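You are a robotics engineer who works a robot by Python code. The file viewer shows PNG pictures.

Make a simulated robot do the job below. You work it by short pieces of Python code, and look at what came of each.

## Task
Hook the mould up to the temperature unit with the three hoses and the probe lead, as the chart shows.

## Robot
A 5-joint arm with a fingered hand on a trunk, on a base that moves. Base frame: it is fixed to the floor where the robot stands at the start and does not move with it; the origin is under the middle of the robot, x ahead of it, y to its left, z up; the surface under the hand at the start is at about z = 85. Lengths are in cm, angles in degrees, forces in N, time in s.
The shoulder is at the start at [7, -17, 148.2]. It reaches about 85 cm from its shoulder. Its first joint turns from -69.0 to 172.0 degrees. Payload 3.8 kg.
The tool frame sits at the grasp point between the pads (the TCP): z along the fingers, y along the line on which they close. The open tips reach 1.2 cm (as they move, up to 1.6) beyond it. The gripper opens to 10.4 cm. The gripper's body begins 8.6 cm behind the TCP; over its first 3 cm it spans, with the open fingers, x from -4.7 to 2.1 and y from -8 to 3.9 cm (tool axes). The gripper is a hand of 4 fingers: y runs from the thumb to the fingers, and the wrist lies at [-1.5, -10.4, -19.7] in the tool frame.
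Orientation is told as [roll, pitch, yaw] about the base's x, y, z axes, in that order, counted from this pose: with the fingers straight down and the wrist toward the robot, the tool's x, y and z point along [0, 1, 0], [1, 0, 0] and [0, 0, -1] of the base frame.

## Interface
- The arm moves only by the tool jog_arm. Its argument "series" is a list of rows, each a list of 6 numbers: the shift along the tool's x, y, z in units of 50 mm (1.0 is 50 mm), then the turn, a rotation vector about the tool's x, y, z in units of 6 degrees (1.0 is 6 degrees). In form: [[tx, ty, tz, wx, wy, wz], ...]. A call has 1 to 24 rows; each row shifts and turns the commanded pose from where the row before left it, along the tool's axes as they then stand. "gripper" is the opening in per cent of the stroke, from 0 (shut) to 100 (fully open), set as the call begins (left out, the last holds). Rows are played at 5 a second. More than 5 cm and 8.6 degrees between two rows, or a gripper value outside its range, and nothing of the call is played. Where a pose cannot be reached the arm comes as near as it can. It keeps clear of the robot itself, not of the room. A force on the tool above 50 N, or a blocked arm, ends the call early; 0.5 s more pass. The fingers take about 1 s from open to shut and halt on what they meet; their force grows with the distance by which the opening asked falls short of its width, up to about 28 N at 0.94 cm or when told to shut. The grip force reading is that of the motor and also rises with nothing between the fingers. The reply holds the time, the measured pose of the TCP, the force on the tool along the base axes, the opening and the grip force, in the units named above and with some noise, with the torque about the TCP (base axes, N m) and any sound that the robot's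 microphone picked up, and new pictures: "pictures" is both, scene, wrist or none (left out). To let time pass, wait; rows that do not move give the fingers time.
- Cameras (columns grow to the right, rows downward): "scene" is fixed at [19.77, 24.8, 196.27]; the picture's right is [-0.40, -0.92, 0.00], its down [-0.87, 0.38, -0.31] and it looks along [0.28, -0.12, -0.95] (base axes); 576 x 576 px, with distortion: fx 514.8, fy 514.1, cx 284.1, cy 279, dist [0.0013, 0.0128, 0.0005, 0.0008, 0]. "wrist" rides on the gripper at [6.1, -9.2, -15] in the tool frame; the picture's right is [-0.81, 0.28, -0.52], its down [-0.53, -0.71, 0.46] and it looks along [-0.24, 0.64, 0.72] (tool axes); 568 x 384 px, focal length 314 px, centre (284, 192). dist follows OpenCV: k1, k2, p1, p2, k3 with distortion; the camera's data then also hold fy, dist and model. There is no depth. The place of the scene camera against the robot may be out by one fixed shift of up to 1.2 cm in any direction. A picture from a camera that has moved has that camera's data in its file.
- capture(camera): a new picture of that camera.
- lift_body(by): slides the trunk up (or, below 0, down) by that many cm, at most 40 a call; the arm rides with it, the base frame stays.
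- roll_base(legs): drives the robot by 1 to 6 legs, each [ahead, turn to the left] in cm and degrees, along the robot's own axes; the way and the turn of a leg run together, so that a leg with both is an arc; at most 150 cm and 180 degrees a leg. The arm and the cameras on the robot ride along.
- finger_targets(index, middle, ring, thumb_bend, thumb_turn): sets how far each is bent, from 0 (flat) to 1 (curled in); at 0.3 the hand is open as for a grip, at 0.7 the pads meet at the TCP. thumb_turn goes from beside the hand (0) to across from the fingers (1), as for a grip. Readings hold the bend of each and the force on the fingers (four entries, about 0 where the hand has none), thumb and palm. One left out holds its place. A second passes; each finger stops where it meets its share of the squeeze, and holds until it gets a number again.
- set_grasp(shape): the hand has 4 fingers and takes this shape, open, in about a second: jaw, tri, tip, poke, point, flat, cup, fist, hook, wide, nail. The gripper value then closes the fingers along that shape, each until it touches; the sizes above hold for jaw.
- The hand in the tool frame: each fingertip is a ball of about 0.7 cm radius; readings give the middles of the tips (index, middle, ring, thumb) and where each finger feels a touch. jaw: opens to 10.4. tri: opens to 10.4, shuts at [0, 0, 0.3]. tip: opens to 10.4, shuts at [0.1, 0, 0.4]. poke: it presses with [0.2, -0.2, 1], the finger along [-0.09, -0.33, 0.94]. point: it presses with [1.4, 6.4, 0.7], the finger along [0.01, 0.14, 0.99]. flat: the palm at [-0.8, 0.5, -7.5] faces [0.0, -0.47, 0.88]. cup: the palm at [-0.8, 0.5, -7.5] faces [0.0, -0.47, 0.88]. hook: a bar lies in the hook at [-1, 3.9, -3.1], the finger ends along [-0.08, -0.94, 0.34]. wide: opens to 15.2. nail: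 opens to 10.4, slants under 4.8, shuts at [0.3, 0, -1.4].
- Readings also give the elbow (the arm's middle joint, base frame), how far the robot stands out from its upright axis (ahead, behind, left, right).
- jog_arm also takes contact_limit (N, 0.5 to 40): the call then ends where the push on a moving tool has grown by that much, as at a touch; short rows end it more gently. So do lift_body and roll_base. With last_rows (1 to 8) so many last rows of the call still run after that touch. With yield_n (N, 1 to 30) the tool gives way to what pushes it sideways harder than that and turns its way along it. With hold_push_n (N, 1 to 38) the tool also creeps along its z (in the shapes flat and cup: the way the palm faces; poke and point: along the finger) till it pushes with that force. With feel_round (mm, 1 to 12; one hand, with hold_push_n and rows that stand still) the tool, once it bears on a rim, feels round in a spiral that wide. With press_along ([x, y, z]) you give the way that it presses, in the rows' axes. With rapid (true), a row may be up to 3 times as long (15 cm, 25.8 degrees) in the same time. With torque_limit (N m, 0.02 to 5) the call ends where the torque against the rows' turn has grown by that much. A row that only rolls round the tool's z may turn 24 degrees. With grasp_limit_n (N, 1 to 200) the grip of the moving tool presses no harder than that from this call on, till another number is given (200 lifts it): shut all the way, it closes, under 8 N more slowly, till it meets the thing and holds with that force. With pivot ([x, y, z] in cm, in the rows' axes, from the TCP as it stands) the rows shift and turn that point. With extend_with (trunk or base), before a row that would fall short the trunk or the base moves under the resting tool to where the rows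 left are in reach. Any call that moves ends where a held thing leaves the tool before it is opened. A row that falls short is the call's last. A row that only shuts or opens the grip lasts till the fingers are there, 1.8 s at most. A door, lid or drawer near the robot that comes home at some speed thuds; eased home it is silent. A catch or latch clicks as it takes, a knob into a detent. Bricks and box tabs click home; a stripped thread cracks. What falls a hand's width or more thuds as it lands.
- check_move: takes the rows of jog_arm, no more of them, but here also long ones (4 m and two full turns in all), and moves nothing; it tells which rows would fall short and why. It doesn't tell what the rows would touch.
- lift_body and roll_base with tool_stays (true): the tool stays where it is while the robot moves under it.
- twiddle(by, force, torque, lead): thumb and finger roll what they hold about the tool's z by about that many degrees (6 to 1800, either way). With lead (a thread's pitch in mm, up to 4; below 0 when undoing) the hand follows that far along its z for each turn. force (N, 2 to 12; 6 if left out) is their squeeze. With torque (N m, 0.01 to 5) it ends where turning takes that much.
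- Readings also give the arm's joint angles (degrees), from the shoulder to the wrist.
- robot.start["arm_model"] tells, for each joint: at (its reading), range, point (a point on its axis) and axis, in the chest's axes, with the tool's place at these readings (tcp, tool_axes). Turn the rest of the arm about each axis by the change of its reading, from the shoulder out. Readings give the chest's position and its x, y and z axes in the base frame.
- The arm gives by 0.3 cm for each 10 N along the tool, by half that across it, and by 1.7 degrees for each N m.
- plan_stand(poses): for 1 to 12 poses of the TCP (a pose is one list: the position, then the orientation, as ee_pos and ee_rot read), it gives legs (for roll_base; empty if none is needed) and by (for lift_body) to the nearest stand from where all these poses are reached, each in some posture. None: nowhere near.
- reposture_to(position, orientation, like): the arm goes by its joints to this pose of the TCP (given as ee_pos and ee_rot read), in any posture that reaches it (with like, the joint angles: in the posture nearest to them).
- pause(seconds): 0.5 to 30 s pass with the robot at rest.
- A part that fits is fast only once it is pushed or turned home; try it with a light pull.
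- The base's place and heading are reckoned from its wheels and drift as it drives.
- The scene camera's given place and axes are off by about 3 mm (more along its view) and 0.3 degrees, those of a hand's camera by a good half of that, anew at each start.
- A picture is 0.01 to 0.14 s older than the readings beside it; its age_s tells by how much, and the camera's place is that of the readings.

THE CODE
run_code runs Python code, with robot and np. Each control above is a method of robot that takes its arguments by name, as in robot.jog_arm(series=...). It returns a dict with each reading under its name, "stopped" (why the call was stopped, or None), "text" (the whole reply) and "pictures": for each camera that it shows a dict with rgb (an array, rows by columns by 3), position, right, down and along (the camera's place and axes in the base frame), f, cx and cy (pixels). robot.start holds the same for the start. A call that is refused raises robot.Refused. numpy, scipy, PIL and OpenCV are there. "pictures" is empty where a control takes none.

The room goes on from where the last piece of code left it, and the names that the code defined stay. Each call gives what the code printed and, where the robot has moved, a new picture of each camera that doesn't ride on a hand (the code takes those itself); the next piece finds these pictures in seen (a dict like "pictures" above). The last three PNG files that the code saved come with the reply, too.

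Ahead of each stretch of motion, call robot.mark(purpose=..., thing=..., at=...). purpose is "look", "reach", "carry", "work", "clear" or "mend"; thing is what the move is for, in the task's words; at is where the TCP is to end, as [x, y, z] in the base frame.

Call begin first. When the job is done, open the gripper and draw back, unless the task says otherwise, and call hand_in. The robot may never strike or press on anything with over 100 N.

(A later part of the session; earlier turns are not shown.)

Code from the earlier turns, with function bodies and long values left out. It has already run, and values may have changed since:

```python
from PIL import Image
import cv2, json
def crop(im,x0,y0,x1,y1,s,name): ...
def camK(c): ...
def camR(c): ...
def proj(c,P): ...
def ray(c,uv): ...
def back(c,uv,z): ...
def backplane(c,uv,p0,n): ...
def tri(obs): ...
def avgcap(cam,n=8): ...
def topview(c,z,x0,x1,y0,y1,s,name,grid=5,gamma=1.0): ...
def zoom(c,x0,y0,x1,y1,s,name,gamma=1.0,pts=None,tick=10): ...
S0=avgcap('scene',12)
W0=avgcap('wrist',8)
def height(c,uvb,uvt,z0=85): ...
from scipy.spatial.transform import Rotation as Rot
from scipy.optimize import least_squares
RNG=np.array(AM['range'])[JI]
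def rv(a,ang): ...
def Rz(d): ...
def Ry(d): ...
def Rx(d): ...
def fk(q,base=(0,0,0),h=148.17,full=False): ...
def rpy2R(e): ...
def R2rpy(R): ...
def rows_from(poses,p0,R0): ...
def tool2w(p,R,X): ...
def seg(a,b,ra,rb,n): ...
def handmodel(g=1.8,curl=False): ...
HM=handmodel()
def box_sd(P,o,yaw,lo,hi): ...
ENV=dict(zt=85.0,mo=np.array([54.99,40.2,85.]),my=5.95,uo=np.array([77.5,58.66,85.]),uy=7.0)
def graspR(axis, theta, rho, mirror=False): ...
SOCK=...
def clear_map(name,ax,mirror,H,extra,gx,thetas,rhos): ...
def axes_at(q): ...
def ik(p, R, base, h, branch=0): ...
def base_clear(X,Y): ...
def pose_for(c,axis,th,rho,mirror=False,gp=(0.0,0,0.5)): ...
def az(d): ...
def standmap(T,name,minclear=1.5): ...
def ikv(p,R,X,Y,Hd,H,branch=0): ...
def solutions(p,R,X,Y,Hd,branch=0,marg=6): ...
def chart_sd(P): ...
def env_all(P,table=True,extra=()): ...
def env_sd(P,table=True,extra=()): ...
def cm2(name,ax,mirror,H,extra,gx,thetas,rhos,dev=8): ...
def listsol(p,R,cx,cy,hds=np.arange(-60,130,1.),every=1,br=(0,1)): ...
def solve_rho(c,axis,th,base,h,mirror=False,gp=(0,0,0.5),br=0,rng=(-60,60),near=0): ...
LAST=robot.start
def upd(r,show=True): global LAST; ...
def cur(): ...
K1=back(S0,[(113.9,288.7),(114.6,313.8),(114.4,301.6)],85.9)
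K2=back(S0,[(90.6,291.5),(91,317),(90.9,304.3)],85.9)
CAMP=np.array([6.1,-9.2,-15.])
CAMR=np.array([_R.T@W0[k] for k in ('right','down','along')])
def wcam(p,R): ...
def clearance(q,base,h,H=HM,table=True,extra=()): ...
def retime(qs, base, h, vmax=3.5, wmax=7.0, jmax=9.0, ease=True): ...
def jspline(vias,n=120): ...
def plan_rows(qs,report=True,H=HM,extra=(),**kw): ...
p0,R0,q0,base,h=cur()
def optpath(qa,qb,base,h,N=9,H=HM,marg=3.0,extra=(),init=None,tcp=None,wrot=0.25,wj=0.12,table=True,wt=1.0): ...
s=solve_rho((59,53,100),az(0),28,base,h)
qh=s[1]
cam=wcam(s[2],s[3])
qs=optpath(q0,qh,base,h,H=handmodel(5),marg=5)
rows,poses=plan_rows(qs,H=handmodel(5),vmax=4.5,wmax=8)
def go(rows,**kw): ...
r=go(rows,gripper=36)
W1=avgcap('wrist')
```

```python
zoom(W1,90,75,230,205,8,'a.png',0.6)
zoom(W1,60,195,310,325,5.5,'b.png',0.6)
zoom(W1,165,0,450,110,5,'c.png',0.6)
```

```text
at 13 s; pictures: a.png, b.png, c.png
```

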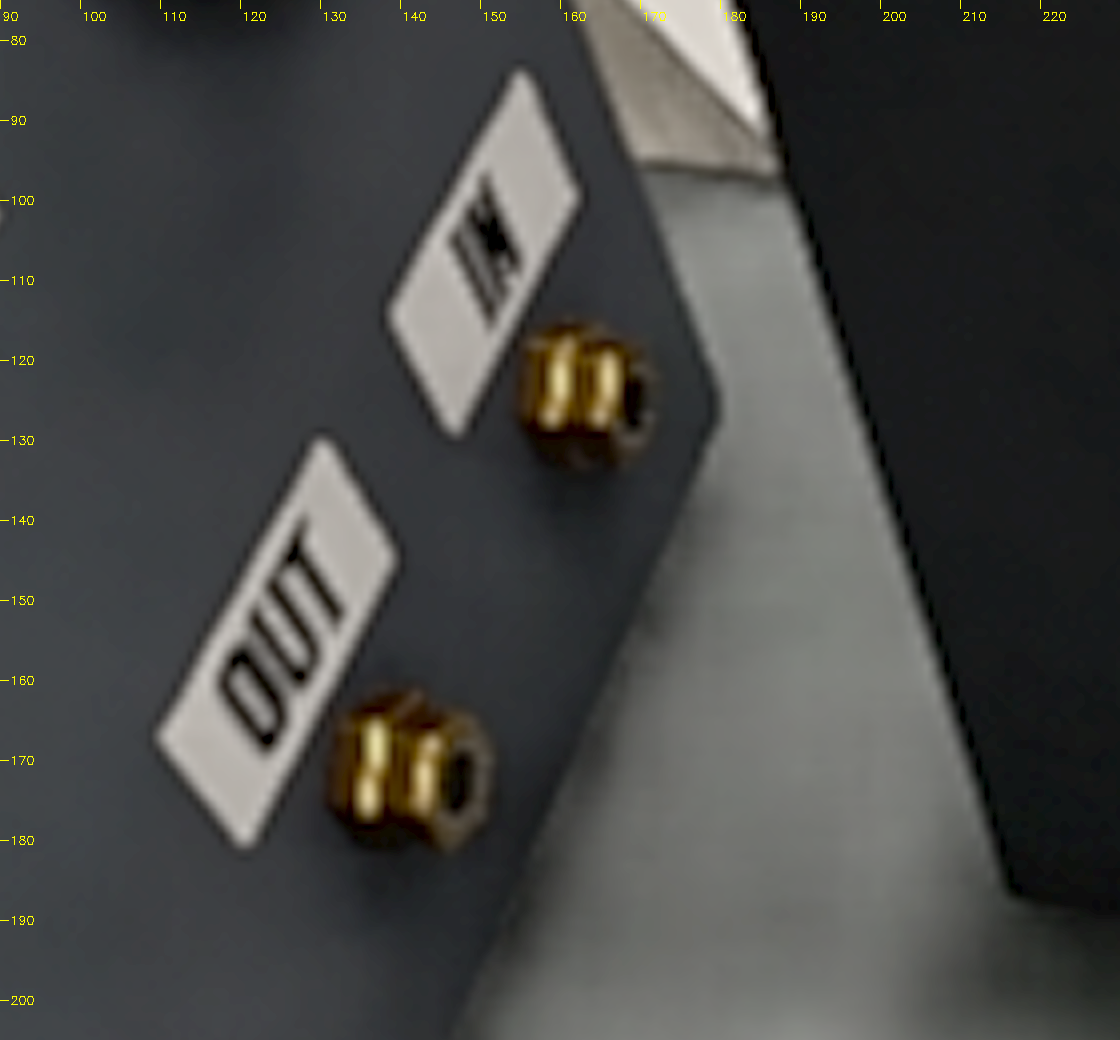

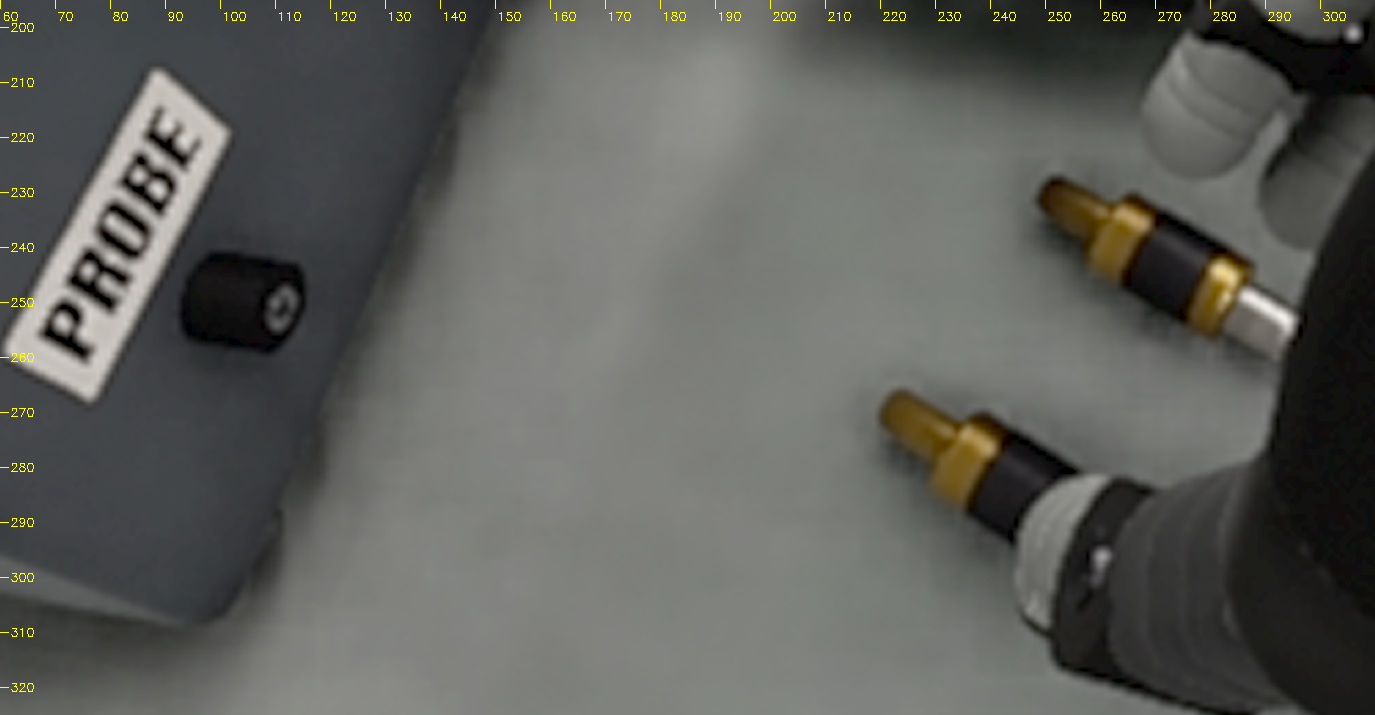

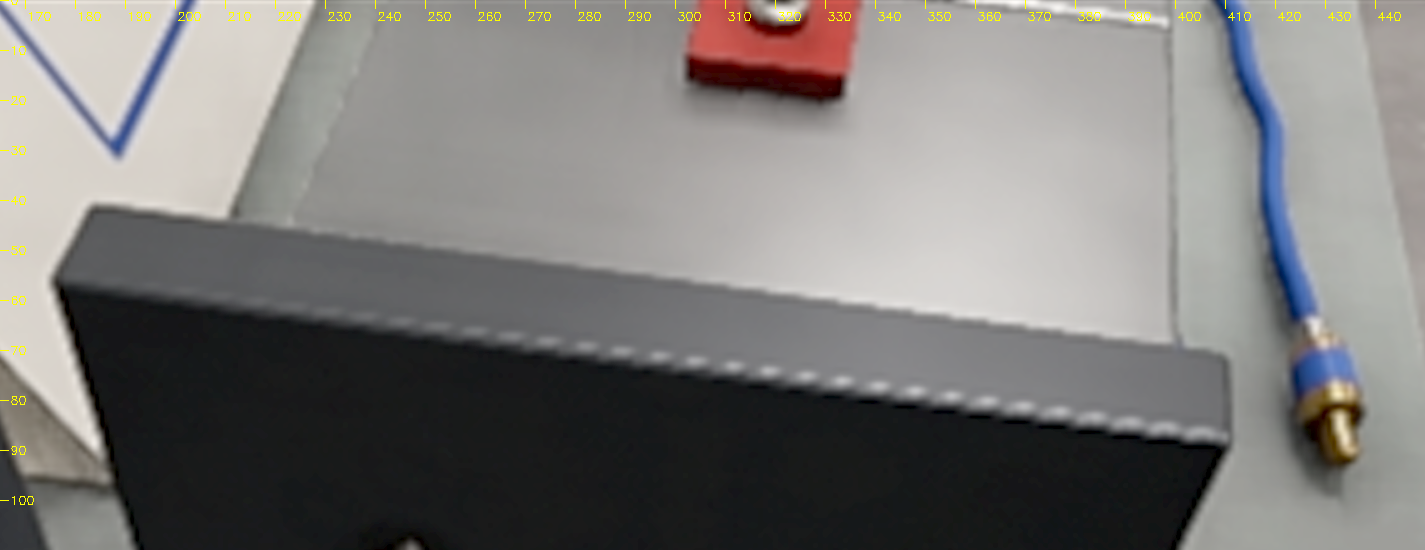

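```python
PICS={'S':(S0,None),'W0':(W0,0),'W1':(W1,1)}
OBS={'S':{'INtl':(105.7,215.8),'INtr':(124.6,205.8),'INbr':(128,211),'INbl':(109.2,220.8),
 'OUTtl':(77.5,229.7),'OUTtr':(97.2,219.7),'OUTbr':(100.8,224.1),'OUTbl':(81.7,234.3),
 'UPtl':(40,248.3),'UPtr':(59.8,237.9),'UPbr':(64.2,242.1),'UPbl':(44.9,252.3),
 'IN':(122.3,223.0),'OUT':(95.2,236.3),'UP':(59.2,253.8),
 'K1t':(113.9,288.9),'K1c':(114.4,301.6),'K2t':(90.6,291.7),
 'Lbo':(100.3,226.3),'Lbi':(108.3,222.8),'Lfi':(142.7,294.8),'Lfo':(134.3,299.5),'chb':(195.4,171),'B2t':(265.9,315.6),
 'R1t':(267.8,188.5),'R2t':(264,169.3),'R1f':(291.5,185.2),'R2f':(287.8,165.8),'R1c':(281.3,186.7),'R2c':(277.7,167.7),'chr':(316.2,125),'chk':(297.3,127.3)},
 'W0':{'R1t':(19.3,53.7),'R2t':(53.3,44.8),'R1f':(49.2,80.3),'R2f':(80.3,69.6),'R1c':(33.7,66.7),'R2c':(66.5,57.2),'chk':(126.3,38.4),'chr':(171,90)},
 'W1':{'INtl':(138.1,114.5),'INtr':(155.1,83.2),'INbr':(162.9,99.5),'INbl':(147.1,130.1),
 'OUTtl':(109.1,167.5),'OUTtr':(130.2,129.1),'OUTbr':(140.1,144.5),'OUTbl':(120.6,181.5),
 'UPtl':(60.4,259.2),'UPtr':(88.5,207),'UPbr':(102.4,218.8),'UPbl':(76.5,268.6),
 'IN':(169.1,124.6),'OUT':(147.4,172.4),'UP':(111.3,250.5),'K1t':(250.2,229.5),'K1c':(272.4,243.5),'K2t':(221.8,268.6),
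 'Lbo':(175.6,56.2),'Lbi':(183.4,41),'Lfi':(411,71.2),'Lfo':(411.2,88.6),'chb':(188.4,31.2),'B2t':(434,91)}}
PIV=np.array([60.,35,0])
def o2w(P,off): return (np.array(P)-PIV)@Rz(off[2]).T+PIV+np.array([off[0],off[1],0])
def w2o(P,off): return (np.array(P)-PIV-np.array([off[0],off[1],0]))@Rz(off[2])+PIV
CAL=dict(s=np.zeros(6),w=np.zeros(6),off={0:np.zeros(3),1:np.array([2.,0,0])},pic={})
def corr(c,cal,off=None,pc=None):
    R=camR(c); d=dict(c); pos=np.array(c['position'])+R.T@cal[:3]; R=Rot.from_rotvec(cal[3:],degrees=True).as_matrix()@R
    if pc is not None: pos=pos+pc[:3]; R=Rot.from_rotvec(pc[3:],degrees=True).as_matrix()@R
    if off is not None: pos=o2w(pos,off); R=R@Rz(off[2]).T
    d['position']=pos; d['right'],d['down'],d['along']=R; return d
def wc(name,cal=None):
    cal=cal or CAL; c,st=PICS[name]
    return corr(c,cal['s']) if st is None else corr(c,cal['w'],cal['off'][st],cal['pic'].get(name))
PTS={}; PRIOR=[]
def ba(show=True):
    names=sorted({n for o in OBS.values() for n in o if sum(n in oo for oo in OBS.values())>1})
    sts=sorted({st for c,st in PICS.values() if st}); wp=[k for k in OBS if PICS[k][1] is not None]
    for n in names:
        if n not in PTS: PTS[n]=tri([(wc(k),o[n]) for k,o in OBS.items() if n in o])[0]
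    x0=np.r_[CAL['s'],CAL['w'],np.ravel([CAL['off'][s] for s in sts]),np.ravel([CAL['pic'].get(k,np.zeros(6)) for k in wp]),np.ravel([PTS[n] for n in names])]
    def unpack(x):
        i=12+3*len(sts); cal=dict(s=x[:6],w=x[6:12],off={**CAL['off'],**{s:x[12+3*j:15+3*j] for j,s in enumerate(sts)}},pic={k:x[i+6*j:i+6*j+6] for j,k in enumerate(wp)})
        return cal,dict(zip(names,x[i+6*len(wp):].reshape(-1,3)))
    def res(x,det=False):
        cal,P=unpack(x); out=[cal['s']/np.array([.7,.7,.8,.3,.3,.3]),cal['w']/np.array([.17,.17,.25,.2,.2,.2])]; D={}
        out+=[v/np.array([.04,.04,.04,.08,.08,.08]) for v in cal['pic'].values()]
        for k,o in OBS.items():
            ns=[n for n in o if n in P]; e=proj(wc(k,cal),[P[n] for n in ns])-np.array([o[n] for n in ns]); out.append(e.ravel()/(0.35 if PICS[k][1] is None else 0.6)); D[k]=dict(zip(ns,e))
        out+=[np.atleast_1d(f(P,cal)) for f in PRIOR]
        return D if det else np.concatenate(out)
    s=least_squares(res,x0,loss='soft_l1',f_scale=1.5,max_nfev=40); cal,P=unpack(s.x); CAL.update(cal); PTS.update(P)
    if show:
        print('scene',CAL['s'],'wrist',CAL['w'],'off',CAL['off'])
        for k,d in res(s.x,True).items():
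            e=np.array(list(d.values())); print(k,'rms',np.sqrt((e**2).mean()).round(2),{n:v.round(1).tolist() for n,v in d.items() if np.abs(v).max()>1})
ba()
for n,p in PTS.items(): print(n,p)
```

```text
scene [-0.02  0.67  0.2  -0.14  0.01  0.1 ] wrist [ 0.03 -0.02  0.01  0.06 -0.03 -0.06] off {0: array([0., 0., 0.]), 1: array([ 1.3 ,  0.58, -0.55])}
S rms 0.16 {}
W0 rms 0.42 {'chr': [-1.2, 0.5]}
W1 rms 0.19 {}
B2t [46.39 17.7  85.31]
IN [77.21 39.29 90.94]
INbl [78.17 41.61 92.22]
INbr [78.69 37.06 92.25]
INtl [78.3  41.59 94.48]
INtr [78.83 37.08 94.54]
K1c [62.66 47.51 85.32]
K1t [65.48 46.69 85.48]
K2t [66.91 51.68 85.46]
Lbi [ 71.74  40.19 102.9 ]
Lbo [ 71.64  41.87 102.8 ]
Lfi [ 54.81  38.64 103.05]
Lfo [ 54.63  40.37 102.98]
OUT [76.48 45.76 90.9 ]
OUTbl [77.48 48.09 92.23]
OUTbr [78.02 43.52 92.2 ]
OUTtl [77.52 48.09 94.57]
OUTtr [78.08 43.53 94.51]
R1c [74.15  2.11 85.62]
R1f [73.83 -0.42 85.14]
R1t [75.27  5.17 85.  ]
R2c [79.26  0.87 85.58]
R2f [78.94 -1.66 85.24]
R2t [80.53  3.98 84.91]
UP [75.54 54.16 90.91]
UPbl [76.55 56.57 92.22]
UPbr [77.   52.04 92.3 ]
UPtl [76.45 56.53 94.64]
UPtr [77.07 52.05 94.55]
chb [84.44 19.69 88.61]
chk [83.21 -5.85 92.85]
chr [ 87.57 -13.25  84.21]
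at 13 s; pictures: none, as the robot has not moved
```

```python
STAND=1
_cur=cur
def cur():
    p,R,q,b,h=_cur(); off=CAL['off'][STAND]; bw=o2w([b[0],b[1],0],off)
    return o2w(p,off),Rz(off[2])@R,q,(bw[0],bw[1],b[2]+off[2]),h
def mark(purpose,thing,at): robot.mark(purpose=purpose,thing=thing,at=[round(float(x),1) for x in w2o(at,CAL['off'][STAND])])
def snap(name,n=6):
    PICS[name]=(avgcap('wrist',n),STAND); return wc(name)
ZT=84.45
aU=az(6.3); aM=az(5.7); lU=np.cross([0,0,1],aU); lM=np.cross([0,0,1],aM)
for k in ('IN','OUT','UP'): SOCK[k]=PTS[k].copy()
ENV.update(zt=ZT,mo=np.array([54.65,40.35,ZT]),my=5.6,uo=np.r_[(PTS['UP']+aU*1.35+lU*4.4)[:2],ZT],uy=6.3)
def env_all(P,table=True,extra=()):
    E=ENV
    ds=[box_sd(P,E['mo'],E['my'],(0,-1.75,0),(17.05,0,18.5)),box_sd(P,E['mo'],E['my'],(0,-28,0),(17.05,-26.25,18.5)),box_sd(P,E['mo'],E['my'],(E.get('bf',1.0),-26.25,0),(E.get('bb',15.6),-1.75,16.8)),
        box_sd(P,E['uo'],E['uy'],(0,-24,0),(19,0,22)),box_sd(P,E['uo'],E['uy'],(-1.1,-21,14.8),(0,-16,19.8)),chart_sd(P+np.array([0,0,0.6]))]
    if table: ds.append(box_sd(P,(37,60,E['zt']),7.9,(0,-113.5,-4),(62,0,0)))
    for a,b,r in extra:
        t=np.clip((P-a)@(b-a)/((b-a)@(b-a)),0,1); ds.append(np.linalg.norm(P-a-t[:,None]*(b-a),axis=1)-r)
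    return np.array(ds)
GP=np.array([0,0,0.45])
p0,R0,q0,base,h=cur(); print(p0,base)
cK=np.r_[PTS['K1c'][:2],ZT+0.88]; aK=az(-16.2)
s=solve_rho(cK,aK,8,base,h,gp=GP); print(s[0],s[1],clearance(s[1],base,h,handmodel(3.8)))
s1=solve_rho(cK+[0,0,3.5],aK,8,base,h,gp=GP); print(s1[0],s1[1],clearance(s1[1],base,h,handmodel(3.8)))
qs=optpath(q0,s1[1],base,h,N=5,H=handmodel(3.8),marg=1.5)
rows,poses=plan_rows(qs,H=handmodel(3.8),vmax=3); print(np.array([p for p,R in poses]).round(1).tolist())
print(robot.check_move(series=rows)['text'][:100])
```

```text
[ 60.14  53.53 100.26] (np.float64(5.215729710244297), np.float64(58.15939018361228), np.float64(50.070341199730706))
2.509422438316086 [  9.04  28.09  50.9  -91.5  146.34] (np.float64(0.07020289832883009), np.float64(10.736049272243443))
5.3896651387517265 [   7.05   29.62   59.78 -100.86  145.74] (np.float64(1.4736739089025592), np.float64(10.593904777454263))
rows 8 max [0.07 0.26 0.39 0.68 0.54 0.26] hand clear 1.5 at 7 arm 10.6
[[60.4, 53.0, 99.4], [60.9, 52.0, 97.4], [61.4, 51.0, 95.4], [61.8, 50.1, 93.6], [62.1, 49.2, 92.0], [62.4, 48.4, 90.6], [62.5, 47.8, 89.7], [62.6, 47.6, 89.3]]
every row is in reach
fingertips at the last pose, as now bent (base frame): [[61.1, 44.2, 89.4], [5
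at 13 s; pictures: scene
```

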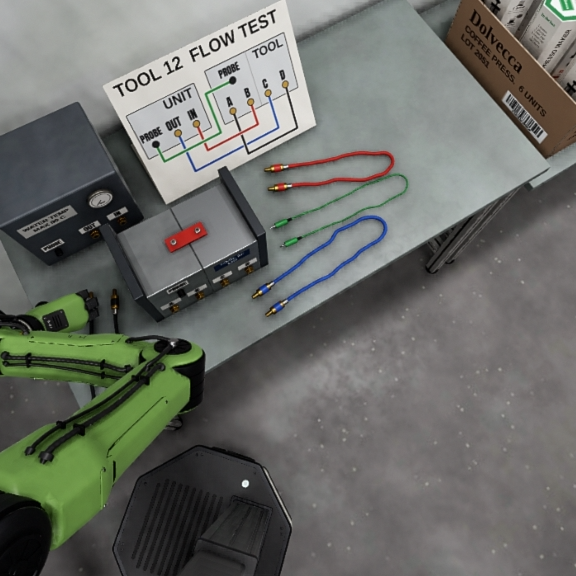

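```python
mark('reach','black hose, first plug',s[2])
r=go(rows,gripper=32); print(poses[-1][0],cur()[0],R2rpy(poses[-1][1]),R2rpy(cur()[1]),r['fingertips'])
c=snap('W2')
p0,R0,q0,base,h=cur()
zoom(c,130,130,370,384,4.5,'a.png',0.6,np.r_[[PTS[k] for k in ('K1t','K1c','K2t')],tool2w(p0,R0,r['fingertips'])])
zoom(c,0,0,200,200,5,'b.png',0.6,[PTS[k] for k in PTS if k[:2] in ('IN','OU','Lb')])
```

```text
t 15.3 stop None pos [61.05, 47.03, 89.5] rot [8.0, -5.5, -105.3] F [-0.1, 0.2, 0.2] gap 3.46 gf 0.2
   q [6.6, 29.7, 60.8, -101.5, 145.6] base [3.69, 57.02, 50.8] chest [3.71, 57.02, 148.15]
   | joints allow a turn about the tool's z of: [0.0, 0.0]
[62.61 47.56 89.28] [62.47 47.6  89.5 ] [   8.     -5.38 -106.2 ] [   8.     -5.5  -105.85] [[0.66, 2.43, 0.42], [-1.09, 2.43, 0.46], [-2.65, 2.45, 0.06], [0.03, -2.38, 0.28]]
at 15 s; pictures: scene, a.png, b.png
```

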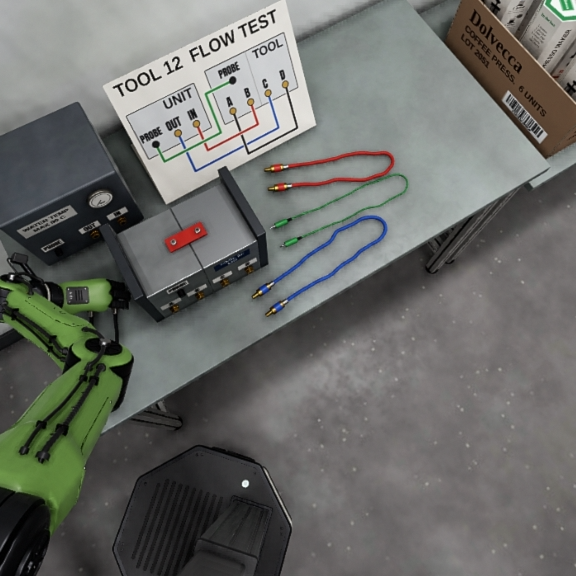

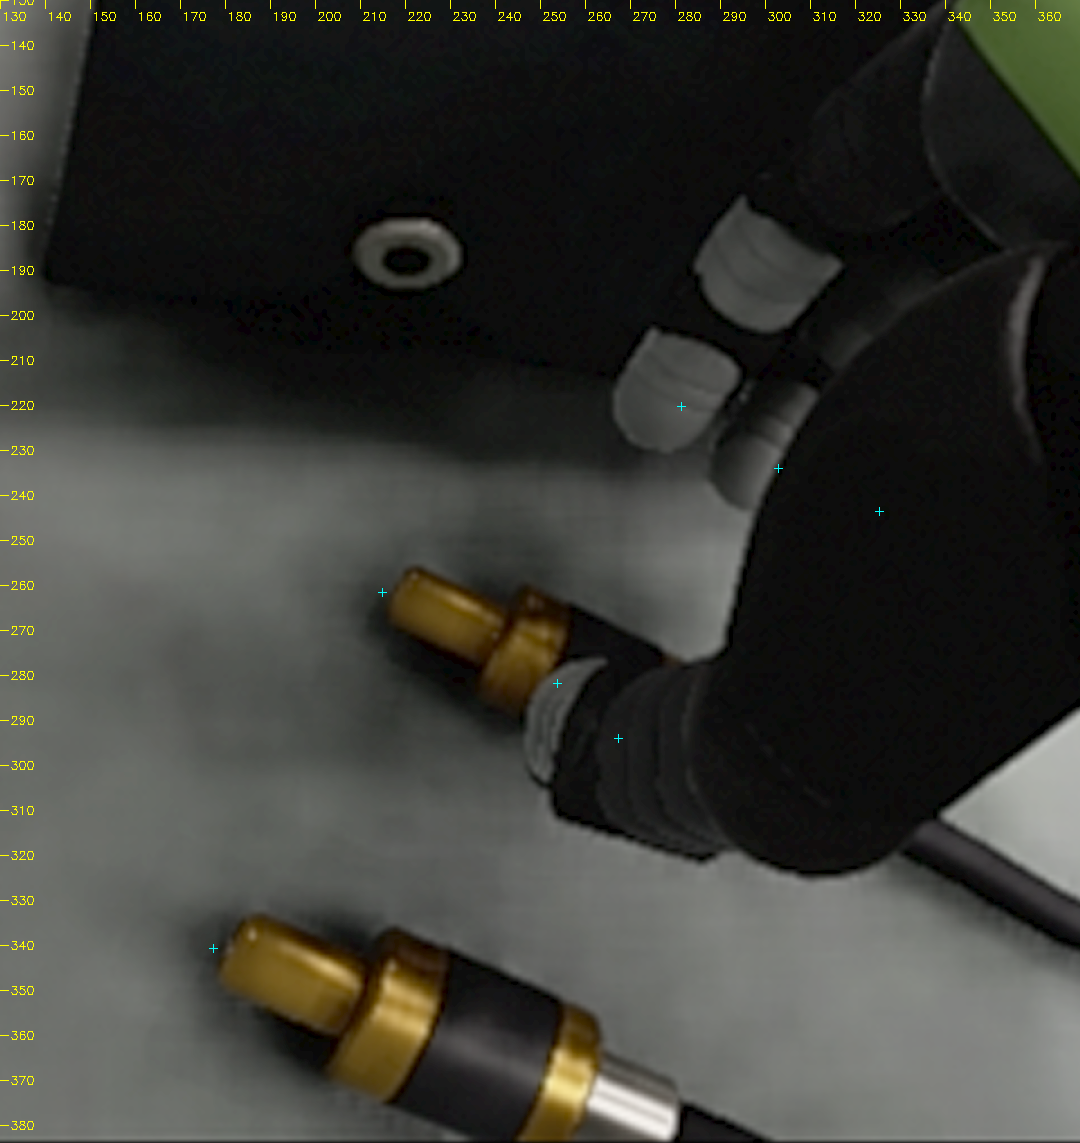

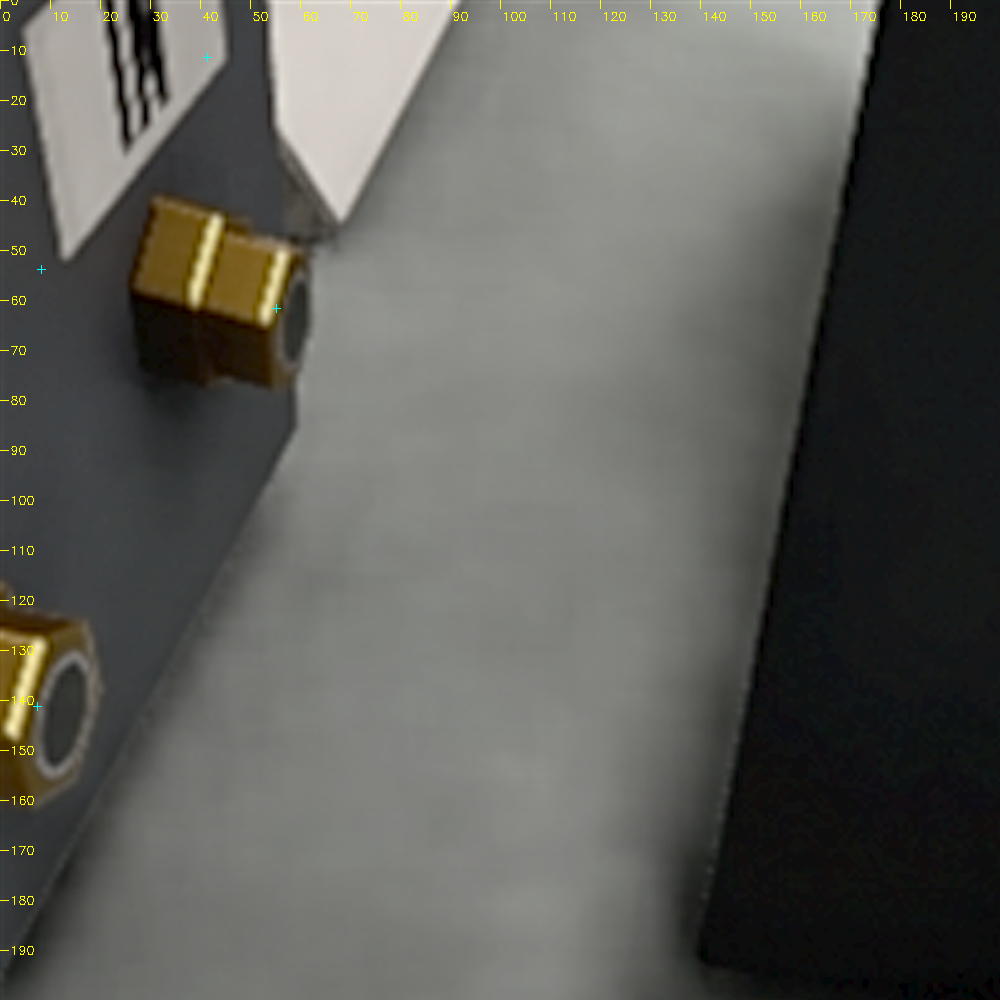

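```python
print(robot.capture(camera='wrist').keys())
OBS['W2']={'INbl':(12.6,53),'INbr':(45.6,12.5),'IN':(58.5,63),'OUT':(12.6,142.8),'K1t':(219.5,262),'K2t':(182.5,341.5),'Lbb':(139.7,192.3),'bolt':(220,187),'chl':(67.5,45),'K2c':(239,362.5)}
OBS['W1'].update({'Lbb':(216.2,186.9),'bolt':(252.6,184)}); OBS['S'].update({'chl':(166.6,204.3),'K2c':(90.9,304.3)})
def toolcam(cal=None):
    return corr(wcam(np.zeros(3),np.eye(3)),(cal or CAL)['w'])
TOBS=[((0.6,5.87,0.3),(291,182)),((-1.1,5.92,0.39),(309.5,195)),((0.62,2.43,0.44),(277,219.3)),((0.6,2.6,0.45),(277.3,216.3))]
PRIOR=[lambda P,cal:(proj(toolcam(cal),[t for t,u in TOBS])-np.array([u for t,u in TOBS])).ravel()/1.2]
ba()
for n in ('IN','OUT','UP','K1t','K1c','K2t','K2c','Lbb','Lbo','Lbi','Lfo','bolt','chl'): print(n,PTS[n])
print(proj(toolcam(),[t for t,u in TOBS]))
```

```text
dict_keys(['stopped', 'text', 'taken', 'pictures'])
scene [ 0.16  0.28  0.72 -0.07 -0.01  0.08] wrist [ 0.16 -0.11 -0.15  0.08 -0.06 -0.04] off {0: array([0., 0., 0.]), 1: array([ 1.44, -0.16, -0.67])}
S rms 0.19 {}
W0 rms 0.45 {'chr': [-1.4, 0.6]}
W1 rms 0.21 {}
W2 rms 0.13 {}
IN [77.03 38.79 91.35]
OUT [76.27 45.2  91.36]
UP [75.3 53.5 91.5]
K1t [65.38 46.12 86.07]
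K1c [62.6  46.94 85.85]
K2t [66.8  51.06 86.04]
K2c [63.71 51.88 86.36]
Lbb [71.35 41.66 85.3 ]
Lbo [ 71.49  41.35 103.16]
Lbi [ 71.6   39.69 103.25]
Lfo [ 54.67  39.87 103.31]
bolt [66.48 41.7  88.16]
chl [80.7  28.51 85.57]
[[291.85 181.3 ]
 [310.22 194.13]
 [276.44 219.28]
 [277.38 217.47]]
at 15 s; pictures: none, as the robot has not moved
```

```python
HOSEP=[(0,1.45,0.41),(1.45,4.35,0.85),(4.35,5.65,0.5)]
def draw_cyl(a,c,x0,y0,s,tip,ax,prof,col=(0,255,255)):
    ax=np.array(ax)/np.linalg.norm(ax)
    for d0,d1,r in prof:
        ends=[]
        for d in (d0,d1):
            o=tip-ax*d; v=o-c['position']; e1=np.cross(ax,v); e1/=np.linalg.norm(e1); e2=np.cross(ax,e1)
            t=np.linspace(0,2*np.pi,41); P=o+r*(np.cos(t)[:,None]*e1+np.sin(t)[:,None]*e2)
            uv=((proj(c,P)-[x0,y0])*s*16).astype(np.int32); cv2.polylines(a,[uv],True,col,1,cv2.LINE_AA,4); ends.append(uv)
        for i in (0,20): cv2.line(a,tuple(ends[0][i].tolist()),tuple(ends[1][i].tolist()),col,1,cv2.LINE_AA,4)
def show(c,box,s,name,items=(),pts=None,gamma=0.6):
    a=zoom(c,*box,s,None,gamma,pts)
    for it in items: draw_cyl(a,c,box[0],box[1],s,*it)
    Image.fromarray(a).save(name)
ZT=85.15; ENV['zt']=ZT
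c=wc('W2'); print(back(c,[(219.5,262),(241,272),(182.5,341.5),(207,353),(258,374),(277,383)],86.03))
t1=back(c,(219.5,262),86.03)[0]; t2=back(c,(182.5,341.5),86.03)[0]
show(c,(160,240,300,384),7,'a.png',[(t1,az(-16.5),HOSEP),(t2,az(-16.5),HOSEP)])
show(wc('W1'),(210,215,300,300),11,'b.png',[(t1,az(-16.5),HOSEP),(t2,az(-16.5),HOSEP)])
```

```text
[[65.37 46.09 86.03]
 [63.87 46.5  86.03]
 [66.8  51.05 86.03]
 [65.42 51.49 86.03]
 [62.45 52.3  86.03]
 [61.31 52.67 86.03]]
at 15 s; pictures: a.png, b.png
```

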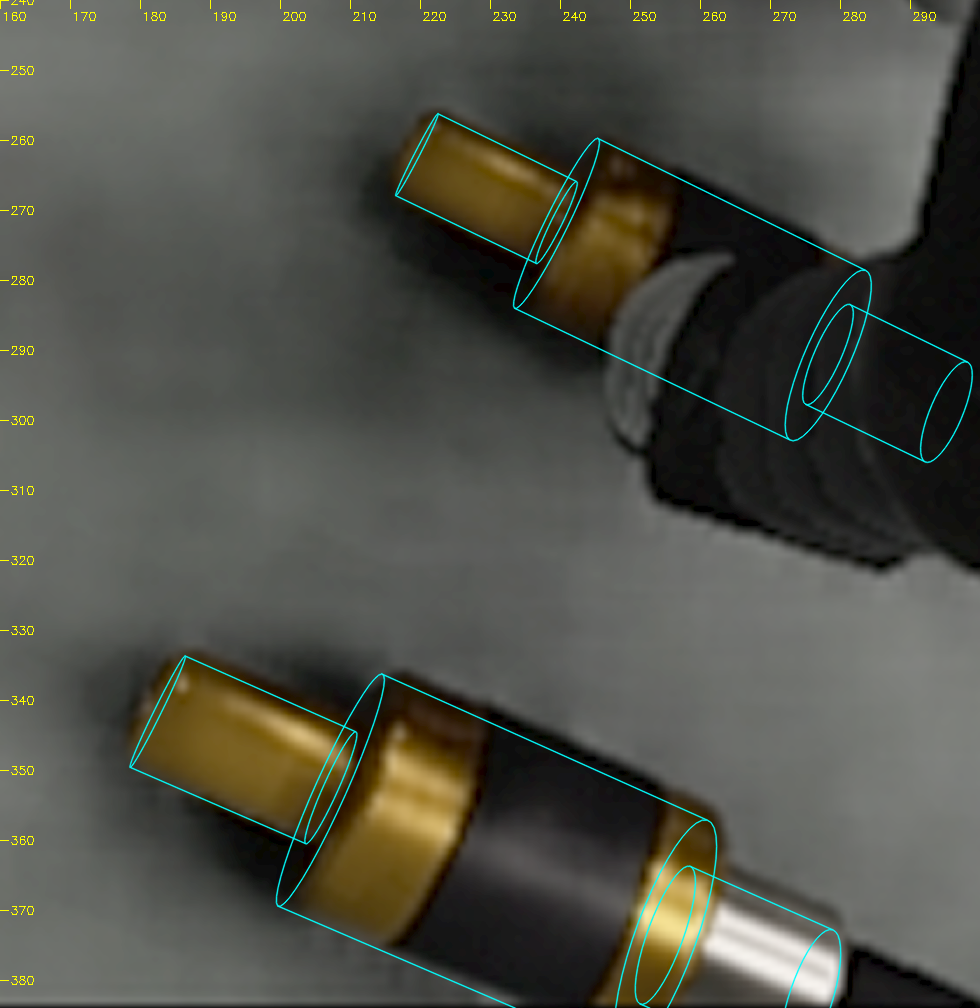

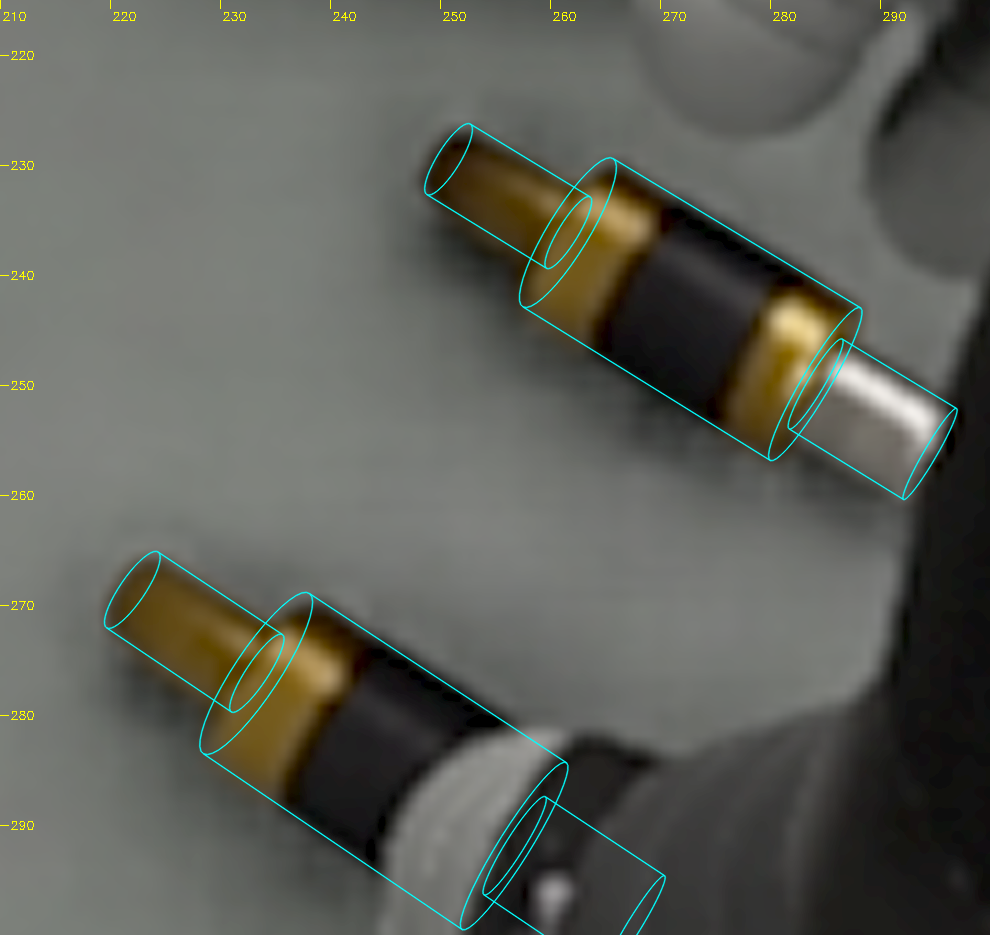

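```python
HOSEP=[(0,1.6,0.41),(1.6,4.4,0.86),(4.4,5.75,0.52)]
def rho_of(R,axis,mirror=False):
    a=np.array(axis,float); l=np.cross([0,0,1],a); l/=np.linalg.norm(l); v=np.cross(a,l); z=R[:,2]
    return np.degrees(np.arctan2(-z@l,-z@v))
def line_to(qb,n=30):
    # straight TCP line, orientation as near to a slerp as the arm allows
    p0,R0,q0,base,h=cur(); pa,Ra=fk(q0,base,h); pb,Rb=fk(qb,base,h); w=Rot.from_matrix(Ra.T@Rb).as_rotvec(); qs=[q0]
    for t in np.linspace(0,1,n)[1:]:
        pt=pa+(pb-pa)*t; Rt=Ra@Rot.from_rotvec(w*t).as_matrix()
        def res(q):
            p,R=fk(q,base,h); return np.r_[(p-pt)*20,Rot.from_matrix(Rt.T@R).as_rotvec(degrees=True)]
        qs.append(least_squares(res,qs[-1]).x)
    return np.array(qs)
p0,R0,q0,base,h=cur()
aK=az(-16.5); cK=t1-aK*2.9; cK[2]=86.07
s=solve_rho(cK,aK,8,base,h,gp=GP); print(s[0],s[1],s[2])
rows,poses=plan_rows(line_to(s[1]),H=handmodel(3.4),vmax=1.0)
r=go(rows,contact_limit=5); print(cur()[0],s[2],r['finger forces'])
```

```text
3.159491853288385 [  8.3   28.2   53.52 -94.05 146.59] [62.54 46.95 86.51]
rows 5 max [0.03 0.02 0.17 0.11 0.01 0.04] hand clear 0.1 at 4 arm 10.5
t 17.1 stop None pos [61.19, 47.02, 86.42] rot [7.9, -3.3, -105.9] F [0.2, -0.6, -0.2] gap 3.46 gf 0.0
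   q [8.5, 28.3, 52.9, -93.7, 146.5] base [3.69, 57.02, 50.8] chest [3.7, 57.02, 148.15]
   | joints allow a turn about the tool's z of: [0.0, 0.0]
[62.77 46.85 86.42] [62.54 46.95 86.51] [0.1, 0.0, 0.1, 0.1, 0.1, 0.0]
at 17 s; pictures: scene
```

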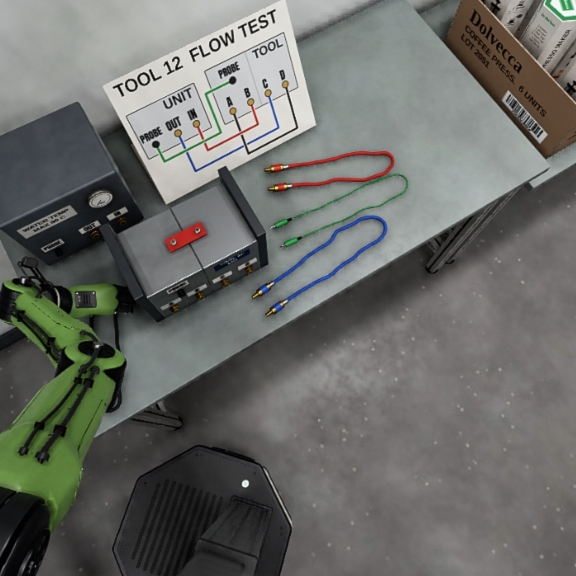

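```python
def tcp_from(c_raw,st=None):
    R=camR(c_raw).T@np.linalg.inv(CAMR).T; u,s_,vt=np.linalg.svd(R); R=u@vt
    p=np.array(c_raw['position'])-R@CAMP; off=CAL['off'][STAND if st is None else st]
    return o2w(p,off),Rz(off[2])@R
c=snap('W3',10)
print(tcp_from(PICS['W3'][0])[0],R2rpy(tcp_from(PICS['W3'][0])[1]),cur()[0],R2rpy(cur()[1]))
print(tcp_from(PICS['W2'][0])[0],tcp_from(PICS['W1'][0])[0],tcp_from(W0,0)[0])
cs=[robot.capture(camera='wrist')['pictures']['wrist']['position'] for i in range(5)]; print(np.array(cs))
show(c,(190,170,330,330),6,'a.png',[(t1+aK*0.1,aK,HOSEP)])
```

```text
[62.9  46.68 86.44] [   7.99   -3.22 -106.69] [62.77 46.85 86.42] [   7.9    -3.3  -106.57]
[62.86 46.76 89.52] [ 60.48  52.65 100.41] [ 50.07 -32.78 115.42]
[[ 67.9   55.44 101.6 ]
 [ 67.9   55.44 101.6 ]
 [ 67.9   55.44 101.6 ]
 [ 67.9   55.44 101.6 ]
 [ 67.9   55.44 101.6 ]]
at 17 s; pictures: a.png
```

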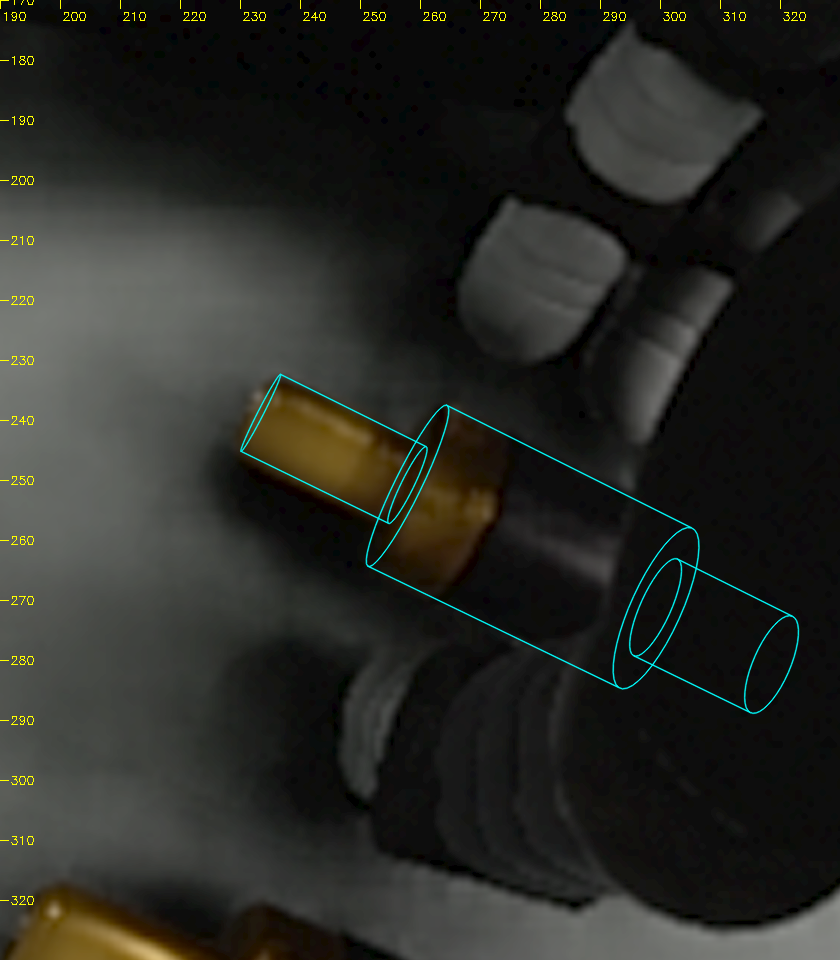

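```python
EE={'W0':([49.81,-32.79,115.37],[0,0,-0.1]),'W1':([58.67,52.94,100.26],[27.9,11.2,-90.1]),'W2':([61.05,47.03,89.5],[8,-5.5,-105.3]),'W3':([61.19,47.02,86.42],[7.9,-3.3,-105.9])}
def snap(name,n=6):
    PICS[name]=(avgcap('wrist',n),STAND); EE[name]=(LAST['ee_pos'],LAST['ee_rot']); return wc(name)
def calib_mount():
    global CAMP,CAMR
    ps=[];Rs=[]
    for k,(p,e) in EE.items():
        R=rpy2R(e); c=PICS[k][0]; ps.append(R.T@(c['position']-np.array(p))); Rs.append(camR(c)@R)
    CAMP=np.mean(ps,0); u,s_,vt=np.linalg.svd(np.mean(Rs,0)); CAMR=u@vt; print('mount',CAMP,np.std(ps,0))
calib_mount()
mark('reach','black hose, first plug',cur()[0])
r=upd(robot.jog_arm(series=[[0,0,0,0,0,0]]*2,gripper=6)); print(r['text'])
c=snap('W4'); zoom(c,190,170,330,330,6,'a.png',0.6)
```

```text
mount [  6.27  -9.07 -15.02] [0.1  0.09 0.04]
t 18.6 stop None pos [61.22, 47.06, 86.46] rot [7.9, -3.3, -105.9] F [0.2, 0.2, 0.1] gap 1.1 gf 18.2
   q [8.5, 28.3, 53.0, -93.7, 146.5] base [3.69, 57.02, 50.8] chest [3.7, 57.02, 148.15]
   | mean force: [-0.1, 0.04, 0.2]
   | touch: [[0.55, 0.92, 0.42], [-1.14, 0.69, 0.49], [-2.64, 0.13, 0.02], [0.07, -0.88, 0.46]]
   | joints allow a turn about the tool's z of: [0.0, 0.0]
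time_s: 18.6
ee_pos: [61.22, 47.06, 86.46]
ee_rot: [7.9, -3.3, -105.9]
force: [0.2, 0.2, 0.1]
mean force: [-0.1, 0.04, 0.2]
torque: [0.01, 0.05, -0.01]
finger_gap: 1.1
gripper_force: 18.2
shape: jaw
bend: [0.66, 0.67, 0.71, 0.64, 1.0]
finger forces: [12.4, 6.2, 1.5, 0.0, 20.5, 0.0]
fingertips: [[0.58, 1.32, 0.38], [-1.16, 1.23, 0.36], [-2.61, 0.57, 0.09], [0.21, -1.26, 0.19]]
touch: [[0.55, 0.92, 0.42], [-1.14, 0.69, 0.49], [-2.64, 0.13, 0.02], [0.07, -0.88, 0.46]]
joint angles: [8.5, 28.3, 0.0, 53.0, 0.0, -93.7, 146.5]
elbow: [38.49, 47.08, 118.82]
joints allow a turn about the tool's z of: [0.0, 0.0]
trunk travel left (down, up): [-93.4, 0.6]
robot x, y, heading: [3.69, 57.02, 50.8]
stands out: [42.8, 27.2, 30.9, 53.6]
chest position: [3.7, 57.02, 148.15]
chest axes: [[0.6344, 0.773, 0.0], [-0.773, 0.6344, 0.0003], [0.0002, -0.0001, 1.0]]
at 19 s; pictures: scene, a.png
```

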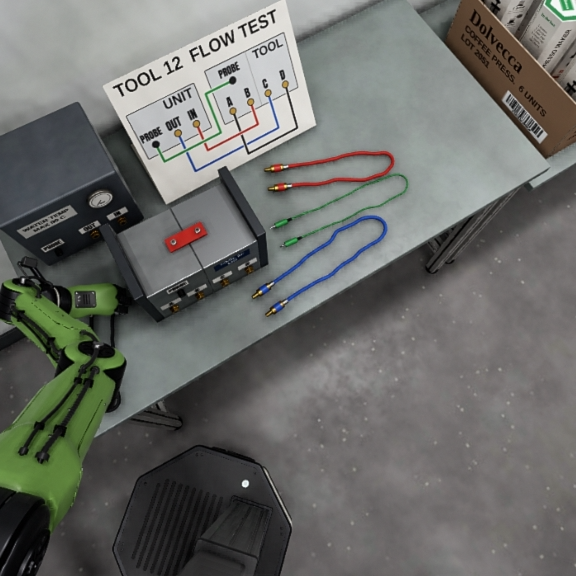

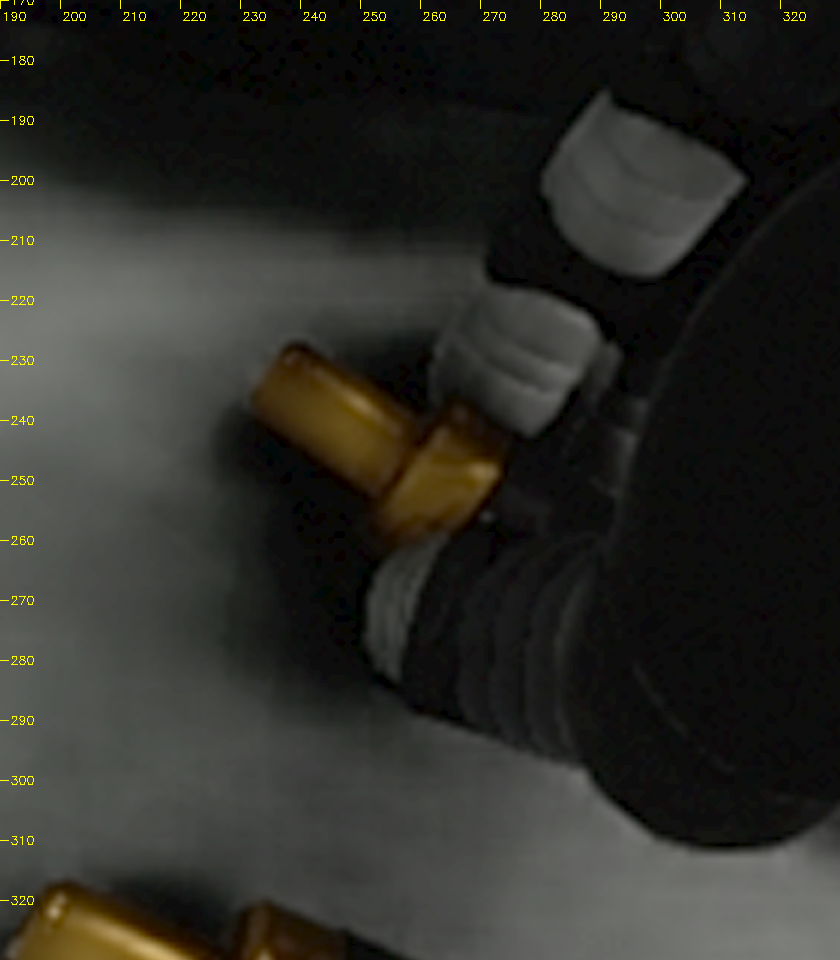

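```python
ba(False)
def qplug(tip,axis,q0,base,h,tipT=None,axT=None):
    tipT=HOLD['tip'] if tipT is None else tipT; axT=HOLD['ax'] if axT is None else axT
    axis=np.array(axis,float)/np.linalg.norm(axis)
    def res(q):
        p,R=fk(q,base,h); return np.r_[p+R@tipT-tip,(R@axT-axis)*20]
    s=least_squares(res,np.clip(q0,RNG[:,0]+1.1,RNG[:,1]-1.1),bounds=(RNG[:,0]+1,RNG[:,1]-1))
    if np.abs(s.fun).max()>0.03: print('qplug residual',s.fun)
    return s.x
def dirv(a,pitch=0): return Rz(a)@Ry(-pitch)@np.array([1.,0,0])
HOLD=dict(tip=np.array([2.8,0.35,0.8]),ax=np.array([0.98,0.13,0.13])); HOLD['ax']/=np.linalg.norm(HOLD['ax'])
p0,R0,q0,base,h=cur()
for k in 'ABCD': SOCK[k]=SOCK[k]+np.array([0.2,-0.3,0.7]) 
SOCK['MP']=SOCK['MP']+np.array([0.2,-0.3,0.7])
tip0=p0+R0@HOLD['tip']; print(tip0)
q1=qplug(tip0+[-1.5,1.0,5],dirv(-22,2),q0,base,h)
q2=qplug([55,47,96],dirv(-12,8),q1,base,h)
q3=qplug([47.5,38,96],dirv(0,14),q2,base,h)
qA=qplug(SOCK['A']-aM*1.5,aM,q3,base,h); qA2=qplug(SOCK['A']+aM*1.6,aM,qA,base,h)
for q in (q1,q2,q3,qA,qA2): print(q,rho_of(fk(q,base,h)[1],aM),clearance(q,base,h))
cam=wcam(*fk(q3,base,h)); print(cam['position'],proj(cam,[SOCK[k] for k in ('A','B','C','D','MP')]))
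rows,poses=plan_rows(jspline([q0,q1,q2,q3]),vmax=2.8)
print(np.array([p for p,R in poses]).round(1).tolist()); print(robot.check_move(series=rows)['text'][:100])
```

```text
[65.49 45.46 86.07]
qplug residual [ 0.44  0.05  0.12  0.29 -0.25 -1.39]
[   2.63   29.66   71.02 -107.11  146.73] 8.18268751889998 (np.float64(2.535543985765067), np.float64(12.679881621525332))
[ -22.5    30.78  110.02 -110.21  155.92] 0.42557377864853724 (np.float64(3.6565941056199773), np.float64(17.107551761602714))
[-55.41  42.7  121.4  -84.07 171.  ] -8.63948467893593 (np.float64(8.401555579224757), np.float64(18.71254333468851))
[-39.34  38.68 102.09 -91.47 145.92] 6.404797605285211 (np.float64(4.041457341170204), np.float64(10.293328138146729))
[-34.23  39.33  97.47 -92.4  142.47] 8.343896163175211 (np.float64(0.9775560856253778), np.float64(8.306768693656997))
[ 45.13  44.87 113.34] [[182.23 184.77]
 [216.99 133.88]
 [244.7   92.6 ]
 [267.17  59.77]
 [197.66  97.8 ]]
rows 14 max [0.42 0.45 0.46 0.58 0.36 0.52] hand clear 1.2 at 0 arm 10.6
[[62.5, 46.8, 87.6], [61.8, 47.0, 89.8], [61.3, 47.7, 91.6], [60.6, 48.7, 92.8], [59.3, 49.4, 93.9], [57.4, 49.8, 95.0], [55.0, 49.3, 95.8], [52.7, 48.0, 96.0], [50.8, 46.3, 96.0], [49.1, 44.3, 96.1], [47.7, 42.1, 96.2], [46.5, 40.1, 96.2], [45.5, 38.7, 96.1], [45.0, 38.0, 96.0]]
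every row is in reach
fingertips at the last pose, as now bent (base frame): [[44.2, 37.1, 95.6], [4
at 19 s; pictures: scene
```

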